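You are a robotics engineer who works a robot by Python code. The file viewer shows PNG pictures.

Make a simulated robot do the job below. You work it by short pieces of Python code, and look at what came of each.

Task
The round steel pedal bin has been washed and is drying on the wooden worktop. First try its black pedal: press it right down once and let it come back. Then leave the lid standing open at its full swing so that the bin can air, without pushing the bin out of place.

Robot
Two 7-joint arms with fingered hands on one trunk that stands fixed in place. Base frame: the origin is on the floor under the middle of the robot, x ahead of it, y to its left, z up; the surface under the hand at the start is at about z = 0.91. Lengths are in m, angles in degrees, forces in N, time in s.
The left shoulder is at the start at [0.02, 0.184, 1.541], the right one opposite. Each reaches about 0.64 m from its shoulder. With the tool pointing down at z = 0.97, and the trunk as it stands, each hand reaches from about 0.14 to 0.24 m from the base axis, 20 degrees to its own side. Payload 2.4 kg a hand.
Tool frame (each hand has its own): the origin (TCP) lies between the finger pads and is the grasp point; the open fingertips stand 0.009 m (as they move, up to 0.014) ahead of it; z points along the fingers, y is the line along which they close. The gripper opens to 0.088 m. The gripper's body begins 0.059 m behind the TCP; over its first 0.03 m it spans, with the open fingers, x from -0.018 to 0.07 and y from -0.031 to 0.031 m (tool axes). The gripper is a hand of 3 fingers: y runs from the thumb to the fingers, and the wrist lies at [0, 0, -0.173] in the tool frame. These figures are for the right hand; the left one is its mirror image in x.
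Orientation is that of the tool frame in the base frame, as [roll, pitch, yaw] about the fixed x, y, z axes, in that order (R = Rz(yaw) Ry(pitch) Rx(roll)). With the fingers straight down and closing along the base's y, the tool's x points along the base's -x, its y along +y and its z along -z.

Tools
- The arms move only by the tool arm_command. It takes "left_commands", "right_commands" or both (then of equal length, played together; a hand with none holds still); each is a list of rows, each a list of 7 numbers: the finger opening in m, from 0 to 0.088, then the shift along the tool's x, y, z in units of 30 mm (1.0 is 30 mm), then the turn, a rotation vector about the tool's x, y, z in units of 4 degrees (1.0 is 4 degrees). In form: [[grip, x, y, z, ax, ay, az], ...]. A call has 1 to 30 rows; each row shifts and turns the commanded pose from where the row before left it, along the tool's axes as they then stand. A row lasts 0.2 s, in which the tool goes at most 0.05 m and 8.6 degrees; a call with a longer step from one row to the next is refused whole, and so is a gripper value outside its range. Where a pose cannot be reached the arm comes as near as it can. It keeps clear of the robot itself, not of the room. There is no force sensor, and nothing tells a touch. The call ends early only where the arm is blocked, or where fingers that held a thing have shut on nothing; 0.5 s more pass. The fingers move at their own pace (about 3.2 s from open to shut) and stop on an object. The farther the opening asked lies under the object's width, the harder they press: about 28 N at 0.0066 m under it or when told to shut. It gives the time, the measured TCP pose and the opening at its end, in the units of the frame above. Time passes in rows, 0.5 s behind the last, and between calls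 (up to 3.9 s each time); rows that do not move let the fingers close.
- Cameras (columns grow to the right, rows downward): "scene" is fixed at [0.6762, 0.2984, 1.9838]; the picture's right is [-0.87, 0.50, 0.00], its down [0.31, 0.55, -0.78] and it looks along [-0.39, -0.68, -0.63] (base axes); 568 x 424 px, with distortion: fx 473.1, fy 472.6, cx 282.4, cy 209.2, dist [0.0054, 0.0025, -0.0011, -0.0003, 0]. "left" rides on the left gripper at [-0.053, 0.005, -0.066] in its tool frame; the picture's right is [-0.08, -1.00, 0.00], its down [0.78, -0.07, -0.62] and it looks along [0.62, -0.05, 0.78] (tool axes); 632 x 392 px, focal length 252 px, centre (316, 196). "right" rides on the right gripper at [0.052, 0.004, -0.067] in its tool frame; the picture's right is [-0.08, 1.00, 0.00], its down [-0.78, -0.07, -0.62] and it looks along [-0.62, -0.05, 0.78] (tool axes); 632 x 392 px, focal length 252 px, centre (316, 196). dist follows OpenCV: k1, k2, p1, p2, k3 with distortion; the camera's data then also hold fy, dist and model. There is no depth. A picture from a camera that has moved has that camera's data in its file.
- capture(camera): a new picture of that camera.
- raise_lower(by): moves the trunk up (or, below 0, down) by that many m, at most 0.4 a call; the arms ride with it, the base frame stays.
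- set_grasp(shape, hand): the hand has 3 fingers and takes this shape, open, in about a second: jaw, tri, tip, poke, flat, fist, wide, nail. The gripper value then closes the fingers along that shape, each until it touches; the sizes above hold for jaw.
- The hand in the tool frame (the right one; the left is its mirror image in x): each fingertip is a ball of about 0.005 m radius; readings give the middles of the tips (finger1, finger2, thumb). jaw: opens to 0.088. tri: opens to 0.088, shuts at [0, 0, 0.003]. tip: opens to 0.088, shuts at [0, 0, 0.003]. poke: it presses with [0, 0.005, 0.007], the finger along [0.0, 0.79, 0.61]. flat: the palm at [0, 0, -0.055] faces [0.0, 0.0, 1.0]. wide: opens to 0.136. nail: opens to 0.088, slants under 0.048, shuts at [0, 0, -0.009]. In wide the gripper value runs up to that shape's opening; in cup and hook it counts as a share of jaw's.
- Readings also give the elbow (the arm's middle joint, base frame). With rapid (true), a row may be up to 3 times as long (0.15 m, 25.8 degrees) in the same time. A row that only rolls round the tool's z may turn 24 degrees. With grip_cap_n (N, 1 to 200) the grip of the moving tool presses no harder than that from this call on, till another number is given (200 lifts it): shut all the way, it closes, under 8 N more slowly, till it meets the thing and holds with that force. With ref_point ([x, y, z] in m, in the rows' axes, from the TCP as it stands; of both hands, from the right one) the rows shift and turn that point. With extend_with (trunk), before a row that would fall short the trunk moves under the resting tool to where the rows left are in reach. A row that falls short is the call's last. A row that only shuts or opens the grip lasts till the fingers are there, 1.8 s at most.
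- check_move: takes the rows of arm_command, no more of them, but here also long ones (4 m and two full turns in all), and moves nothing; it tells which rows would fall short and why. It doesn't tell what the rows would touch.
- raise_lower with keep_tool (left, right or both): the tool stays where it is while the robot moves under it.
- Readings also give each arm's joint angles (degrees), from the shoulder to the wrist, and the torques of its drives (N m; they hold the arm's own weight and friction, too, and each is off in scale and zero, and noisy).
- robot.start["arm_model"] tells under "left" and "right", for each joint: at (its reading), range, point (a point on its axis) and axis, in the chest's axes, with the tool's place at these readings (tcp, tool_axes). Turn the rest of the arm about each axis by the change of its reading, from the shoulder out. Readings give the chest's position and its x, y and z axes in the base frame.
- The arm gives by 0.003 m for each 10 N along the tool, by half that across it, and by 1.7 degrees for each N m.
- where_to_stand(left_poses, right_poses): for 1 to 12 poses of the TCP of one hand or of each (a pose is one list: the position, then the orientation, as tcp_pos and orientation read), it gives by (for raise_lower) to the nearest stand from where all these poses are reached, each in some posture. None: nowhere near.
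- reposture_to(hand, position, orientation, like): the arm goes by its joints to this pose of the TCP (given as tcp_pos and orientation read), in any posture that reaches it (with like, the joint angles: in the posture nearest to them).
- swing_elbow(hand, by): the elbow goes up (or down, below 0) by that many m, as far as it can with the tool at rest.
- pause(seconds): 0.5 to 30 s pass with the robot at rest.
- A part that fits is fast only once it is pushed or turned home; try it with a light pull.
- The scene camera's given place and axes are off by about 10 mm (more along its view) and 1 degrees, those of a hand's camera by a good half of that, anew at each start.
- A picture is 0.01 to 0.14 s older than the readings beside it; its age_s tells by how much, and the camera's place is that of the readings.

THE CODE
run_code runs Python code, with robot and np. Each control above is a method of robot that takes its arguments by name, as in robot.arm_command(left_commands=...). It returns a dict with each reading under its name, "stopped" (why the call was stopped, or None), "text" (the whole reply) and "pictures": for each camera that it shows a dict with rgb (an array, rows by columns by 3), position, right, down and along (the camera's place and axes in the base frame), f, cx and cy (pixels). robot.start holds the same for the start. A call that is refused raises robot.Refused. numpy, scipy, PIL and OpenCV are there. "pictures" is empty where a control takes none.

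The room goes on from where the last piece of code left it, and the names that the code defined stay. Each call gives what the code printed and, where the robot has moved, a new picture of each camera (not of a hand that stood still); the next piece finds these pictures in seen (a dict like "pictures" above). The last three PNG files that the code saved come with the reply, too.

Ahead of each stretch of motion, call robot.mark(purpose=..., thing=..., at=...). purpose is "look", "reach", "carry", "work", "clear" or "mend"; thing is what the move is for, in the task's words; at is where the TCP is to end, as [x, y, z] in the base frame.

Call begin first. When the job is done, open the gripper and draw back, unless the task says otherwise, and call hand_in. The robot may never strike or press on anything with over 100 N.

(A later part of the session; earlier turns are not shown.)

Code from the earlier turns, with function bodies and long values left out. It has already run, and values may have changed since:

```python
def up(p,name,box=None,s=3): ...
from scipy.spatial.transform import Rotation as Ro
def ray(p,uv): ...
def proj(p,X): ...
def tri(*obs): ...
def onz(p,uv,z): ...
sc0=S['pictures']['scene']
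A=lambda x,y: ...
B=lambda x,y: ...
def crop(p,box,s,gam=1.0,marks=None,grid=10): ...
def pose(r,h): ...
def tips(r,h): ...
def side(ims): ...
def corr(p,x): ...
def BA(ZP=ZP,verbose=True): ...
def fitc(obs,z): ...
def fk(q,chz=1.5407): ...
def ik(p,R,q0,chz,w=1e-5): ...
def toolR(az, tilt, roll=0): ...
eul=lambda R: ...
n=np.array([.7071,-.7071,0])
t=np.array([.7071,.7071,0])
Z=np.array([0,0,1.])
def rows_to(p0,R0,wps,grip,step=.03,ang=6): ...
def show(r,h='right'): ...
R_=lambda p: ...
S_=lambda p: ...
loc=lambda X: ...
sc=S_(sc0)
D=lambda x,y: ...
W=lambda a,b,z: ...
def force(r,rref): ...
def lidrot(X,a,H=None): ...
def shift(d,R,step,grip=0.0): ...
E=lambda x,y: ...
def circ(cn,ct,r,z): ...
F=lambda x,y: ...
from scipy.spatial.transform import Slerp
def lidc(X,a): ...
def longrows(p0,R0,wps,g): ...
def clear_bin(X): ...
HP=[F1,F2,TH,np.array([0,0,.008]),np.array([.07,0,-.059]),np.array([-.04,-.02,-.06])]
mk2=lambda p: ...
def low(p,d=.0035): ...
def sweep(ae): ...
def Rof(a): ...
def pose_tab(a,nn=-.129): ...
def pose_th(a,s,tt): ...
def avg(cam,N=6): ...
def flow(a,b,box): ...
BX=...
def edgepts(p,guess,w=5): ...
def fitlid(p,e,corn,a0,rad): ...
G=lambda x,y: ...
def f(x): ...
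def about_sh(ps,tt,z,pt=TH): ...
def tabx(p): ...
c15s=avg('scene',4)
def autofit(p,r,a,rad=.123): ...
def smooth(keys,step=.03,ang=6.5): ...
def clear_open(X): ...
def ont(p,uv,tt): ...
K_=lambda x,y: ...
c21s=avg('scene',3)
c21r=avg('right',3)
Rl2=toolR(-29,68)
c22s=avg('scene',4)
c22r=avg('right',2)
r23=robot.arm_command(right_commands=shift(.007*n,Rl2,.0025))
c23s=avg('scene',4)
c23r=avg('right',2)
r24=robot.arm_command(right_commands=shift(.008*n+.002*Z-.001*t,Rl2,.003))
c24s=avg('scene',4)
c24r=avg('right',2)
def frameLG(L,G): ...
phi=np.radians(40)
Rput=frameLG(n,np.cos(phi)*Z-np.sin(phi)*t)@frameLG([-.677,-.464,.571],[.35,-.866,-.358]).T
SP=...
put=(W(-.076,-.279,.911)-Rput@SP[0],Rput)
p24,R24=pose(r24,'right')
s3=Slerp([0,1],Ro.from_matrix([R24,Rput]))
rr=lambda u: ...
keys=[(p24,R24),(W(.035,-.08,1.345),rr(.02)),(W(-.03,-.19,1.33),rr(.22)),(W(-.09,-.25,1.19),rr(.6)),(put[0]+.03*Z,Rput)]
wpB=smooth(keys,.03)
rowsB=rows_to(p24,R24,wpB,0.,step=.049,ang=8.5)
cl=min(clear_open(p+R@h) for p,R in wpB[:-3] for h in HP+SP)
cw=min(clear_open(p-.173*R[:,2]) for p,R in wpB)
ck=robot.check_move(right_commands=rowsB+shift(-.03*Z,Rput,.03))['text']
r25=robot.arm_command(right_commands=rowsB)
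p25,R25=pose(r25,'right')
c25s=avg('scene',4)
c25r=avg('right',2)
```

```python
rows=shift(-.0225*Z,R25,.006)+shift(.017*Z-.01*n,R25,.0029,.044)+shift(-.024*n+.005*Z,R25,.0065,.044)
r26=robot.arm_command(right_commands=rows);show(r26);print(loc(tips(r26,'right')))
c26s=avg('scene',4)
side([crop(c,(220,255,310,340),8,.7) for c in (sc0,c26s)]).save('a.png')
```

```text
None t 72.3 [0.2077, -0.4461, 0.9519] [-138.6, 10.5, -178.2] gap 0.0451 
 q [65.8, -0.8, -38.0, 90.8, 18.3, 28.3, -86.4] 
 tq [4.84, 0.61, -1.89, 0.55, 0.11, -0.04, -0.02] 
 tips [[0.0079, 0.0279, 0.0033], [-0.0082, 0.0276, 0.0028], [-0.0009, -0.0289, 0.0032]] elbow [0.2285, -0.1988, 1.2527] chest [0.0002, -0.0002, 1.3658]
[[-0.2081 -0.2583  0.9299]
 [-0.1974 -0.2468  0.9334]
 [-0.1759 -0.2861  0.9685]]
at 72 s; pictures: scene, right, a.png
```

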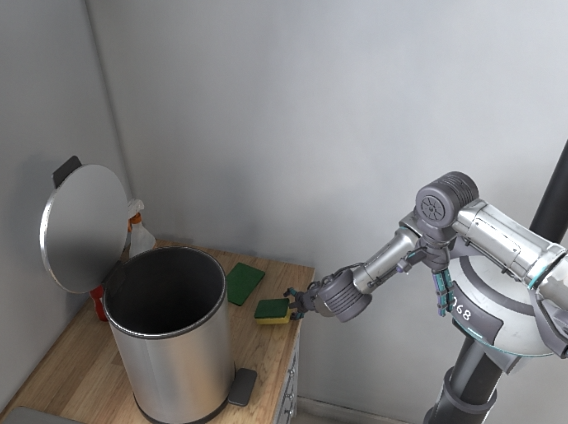

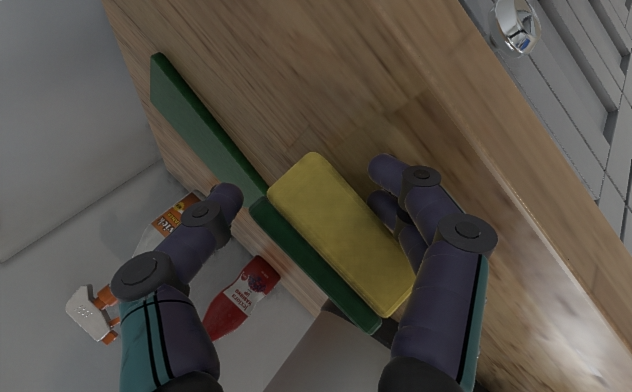

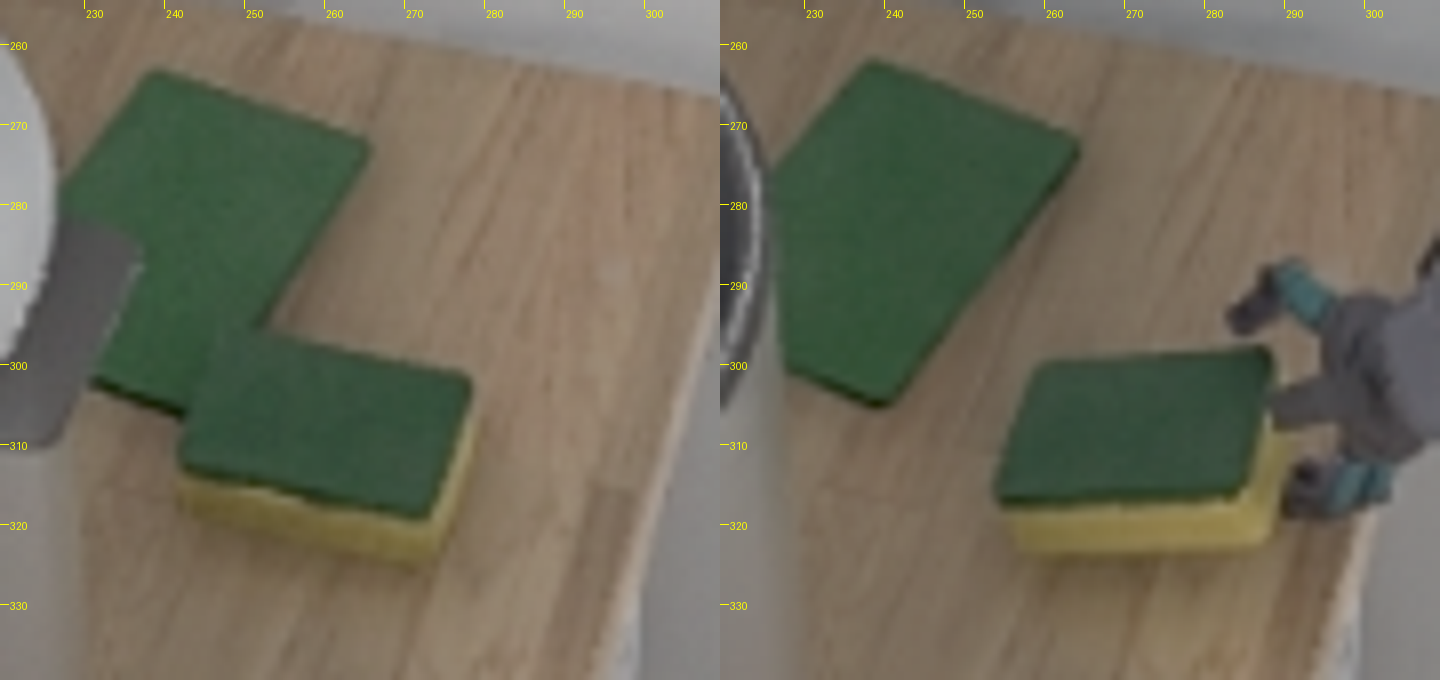

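```python
c26s=avg('scene',4);c26r=avg('right',2)
for a,b in [((284,314.5),(374,335)),((288.5,297.8),(248,207)),((288,322.5),(418,283))]:
    X,e=tri((sc,a),(R_(c26r),b));print(loc(X),e)
for uv in [(253.5,315.5),(259,299.5)]: print(loc(onz(sc,uv,.94)))
print(loc(onz(sc,(257,323.5),.91)))
crop(c26r,(220,110,460,360),4,.6,None,20).save('a.png');crop(c26s,(235,275,315,340),12,.7).save('b.png')
```

```text
[-0.1896 -0.2173  0.9668] [0.0007, 0.0007]
[-0.1864 -0.2794  0.9659] [0.0008, 0.0008]
[-0.1991 -0.2165  0.9416] [0.0028, 0.0028]
[-0.1035 -0.2146  0.94  ]
[-0.1018 -0.2731  0.94  ]
[-0.113  -0.2132  0.91  ]
at 72 s; pictures: a.png, b.png
```

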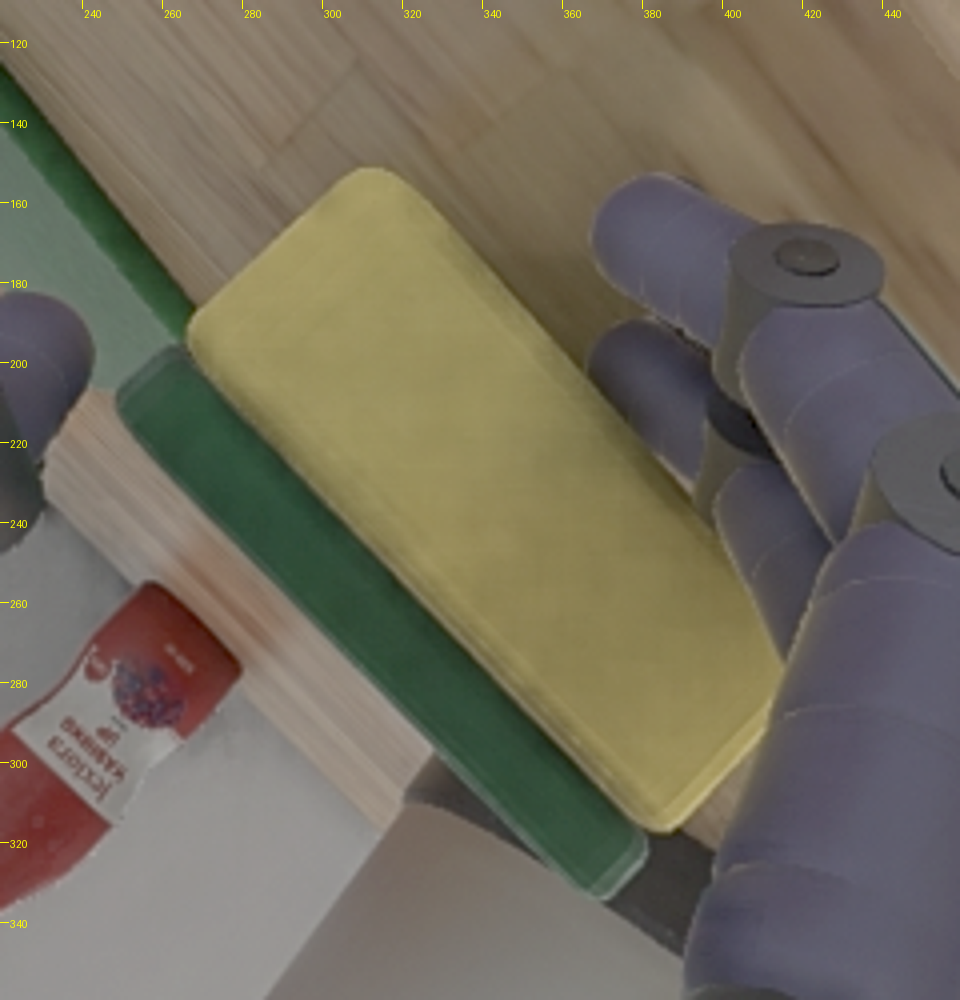

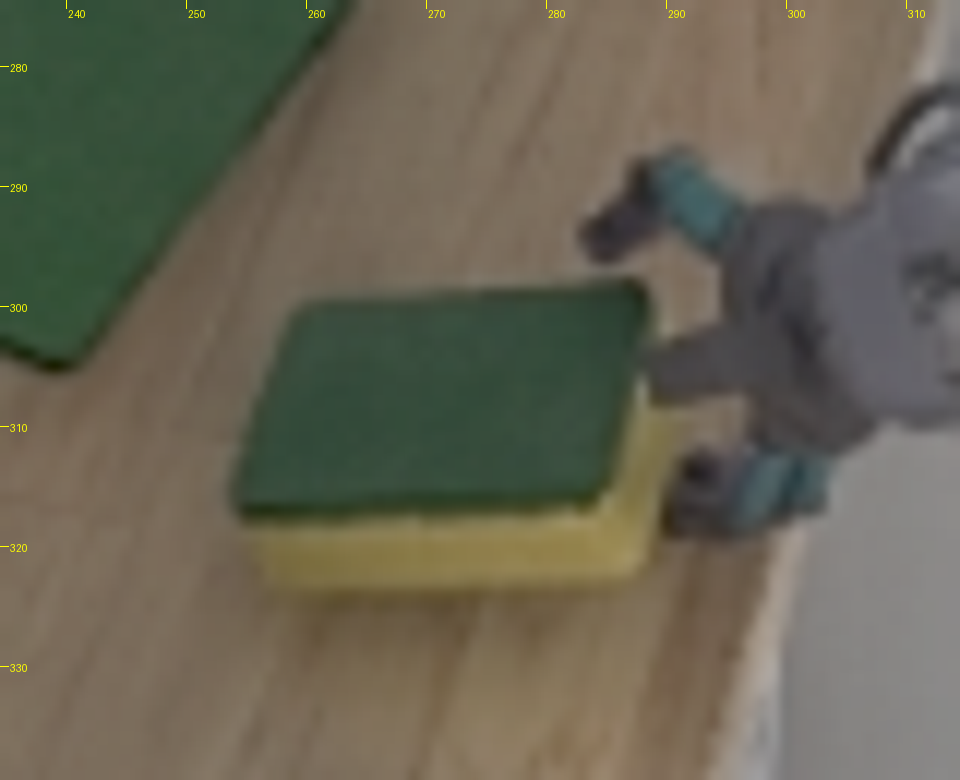

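```python
p26,R26=pose(r26,'right');f2=np.array(r26['right_fingertips'][1]);a0=p26+R26@f2;a1=W(-.166,-.248,.924)
Rv=toolR(-45,12);s4=Slerp([0,1],Ro.from_matrix([R26,Rv]));print(np.degrees(Ro.from_matrix(R26.T@Rv).magnitude()))
wps=[(a0+(a1-a0)*u-s4(u).as_matrix()@f2,s4(u).as_matrix()) for u in np.linspace(0,1,10)[1:]]
print(np.array([loc(p+R@r26['right_fingertips'][2]) for p,R in wps]))
wps+=[(wps[-1][0]-.001*n,Rv),(wps[-1][0]-.018*n,Rv)]
rows=rows_to(p26,R26,wps,.044,step=.04,ang=8.4)
ck=robot.check_move(right_commands=rows)['text'];print(ck)
assert 'every row is in reach' in ck
robot.mark(purpose='mend',thing='sponge, back to its place',at=[float(v) for v in wps[-1][0]])
r27=robot.arm_command(right_commands=rows);show(r27);print(loc(tips(r27,'right')))
c27s=avg('scene',4)
side([crop(c,(220,255,310,340),8,.7) for c in (sc0,c27s)]).save('a.png')
```

```text
55.294388439585
[[-0.1744 -0.2902  0.9638]
 [-0.1732 -0.2939  0.9588]
 [-0.1724 -0.297   0.9537]
 [-0.172  -0.2997  0.9485]
 [-0.1718 -0.3018  0.9431]
 [-0.1718 -0.3034  0.9378]
 [-0.1721 -0.3043  0.9325]
 [-0.1725 -0.3047  0.9272]
 [-0.1731 -0.3045  0.9221]]
every row is in reach
right fingertips at the last pose, as now bent (base frame): [[0.217, -0.427, 0.921], [0.228, -0.438, 0.924], [0.182, -0.473, 0.923]]
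None t 75.0 [0.2021, -0.452, 0.9239] [-179.8, 11.8, 135.0] gap 0.0449 
 q [76.5, 56.4, 11.5, 75.3, -26.4, 4.8, -75.6] 
 tq [4.32, 0.9, -0.31, -0.44, -0.01, 0.08, 0.06] 
 tips [[0.0079, 0.0279, 0.0033], [-0.0082, 0.0276, 0.0028], [-0.0009, -0.0289, 0.0032]] elbow [0.1504, -0.379, 1.3065] chest [0.0001, -0.0004, 1.3657]
[[-0.1986 -0.2485  0.919 ]
 [-0.1829 -0.2488  0.9227]
 [-0.19   -0.3053  0.9211]]
at 75 s; pictures: scene, right, a.png
```

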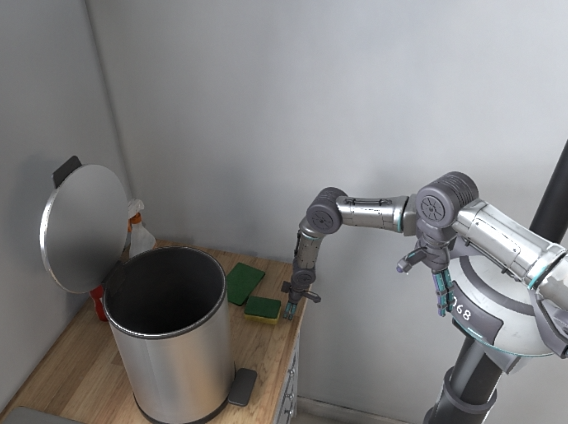

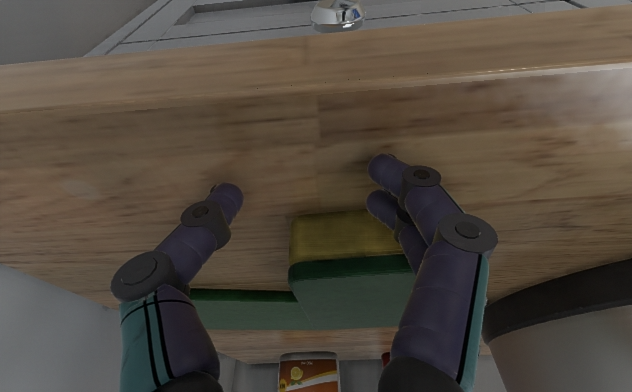

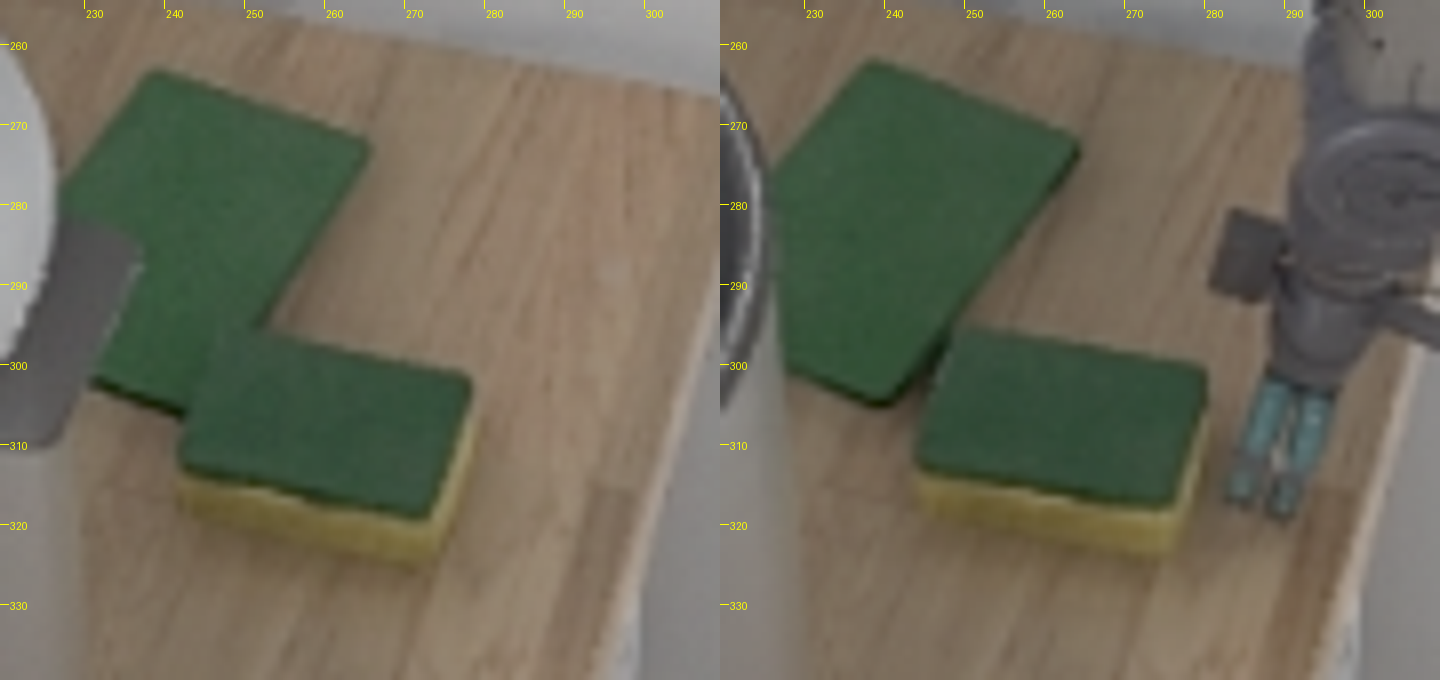

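```python
p27,R27=pose(r27,'right');end=(W(-.23,-.255,1.06),toolR(-45,25))
rows=rows_to(p27,R27,[end],.088,step=.02)
ck=robot.check_move(right_commands=rows)['text'];print(ck)
assert 'every row is in reach' in ck
robot.mark(purpose='clear',thing='sponge and bin',at=[float(v) for v in end[0]])
r28=robot.arm_command(right_commands=rows);show(r28)
c28s=avg('scene',4);print('lid tab px',tabx(c15s),tabx(c28s))
for k,b in {'pedal':BX['pedal'],'base':BX['base'],'spray':(130,195,158,243),'red':(88,296,108,325)}.items(): print(k,flow(sc0,c28s,b))
side([crop(c,(30,140,330,424),2,.8,None,0) for c in (sc0,c28s)]).save('a.png')
```

```text
every row is in reach
right fingertips at the last pose, as now bent (base frame): [[0.205, -0.385, 1.056], [0.215, -0.395, 1.062], [0.17, -0.431, 1.059]]
None t 77.0 [0.1894, -0.4097, 1.06] [179.9, 25.2, 134.9] gap 0.0881 
 q [122.6, 43.0, -31.6, 126.0, -14.8, 38.8, -80.6] 
 tq [3.75, -2.11, -0.37, 0.13, 0.06, 0.17, -0.01] 
 tips [[0.0088, 0.0488, 0.0036], [-0.0081, 0.0496, 0.0044], [0.0004, -0.0495, 0.0031]] elbow [0.1735, -0.3568, 1.4368] chest [0.0003, -0.0, 1.3651]
lid tab px 65.41774173731416 65.41074714758925
pedal (array([ 0.07, -0.02], dtype=float32), 0.999)
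base (array([-0.01, -0.05], dtype=float32), 0.999)
spray (array([ 0.13, -0.07], dtype=float32), 0.977)
red (array([-0.01, -0.09], dtype=float32), 0.535)
at 77 s; pictures: scene, right, a.png
```

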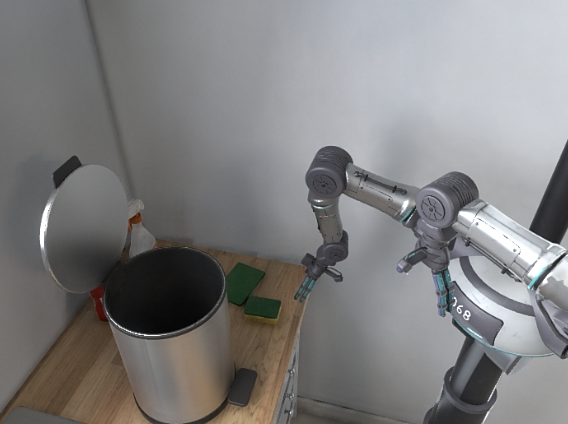

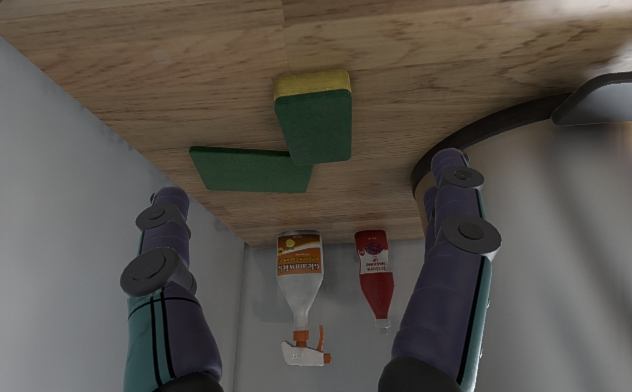

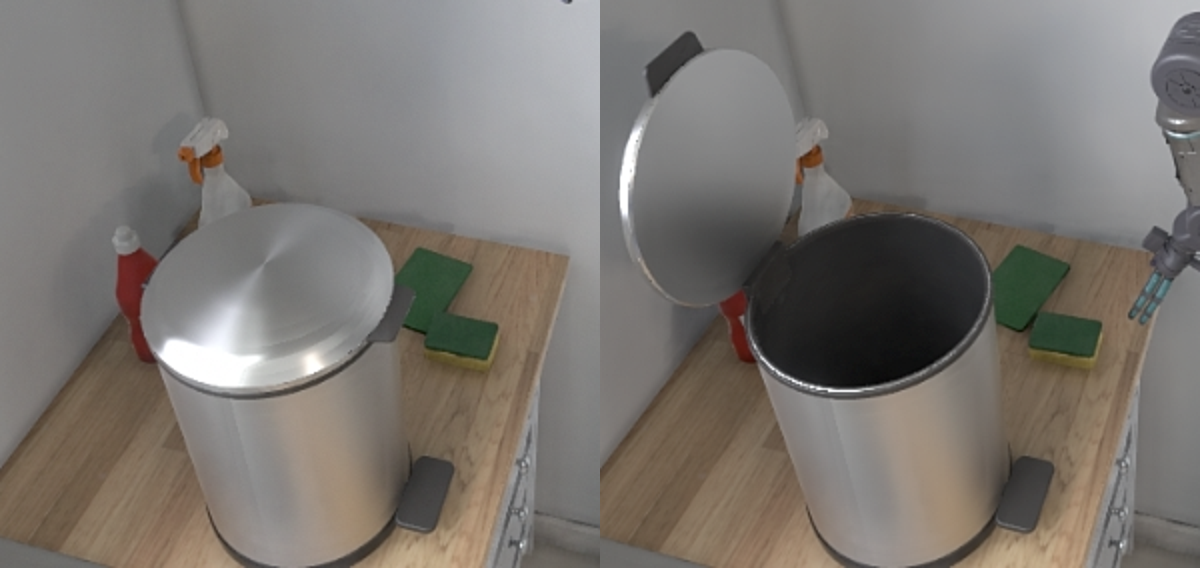

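Request:
hand_in()

```text
Handed in.
```

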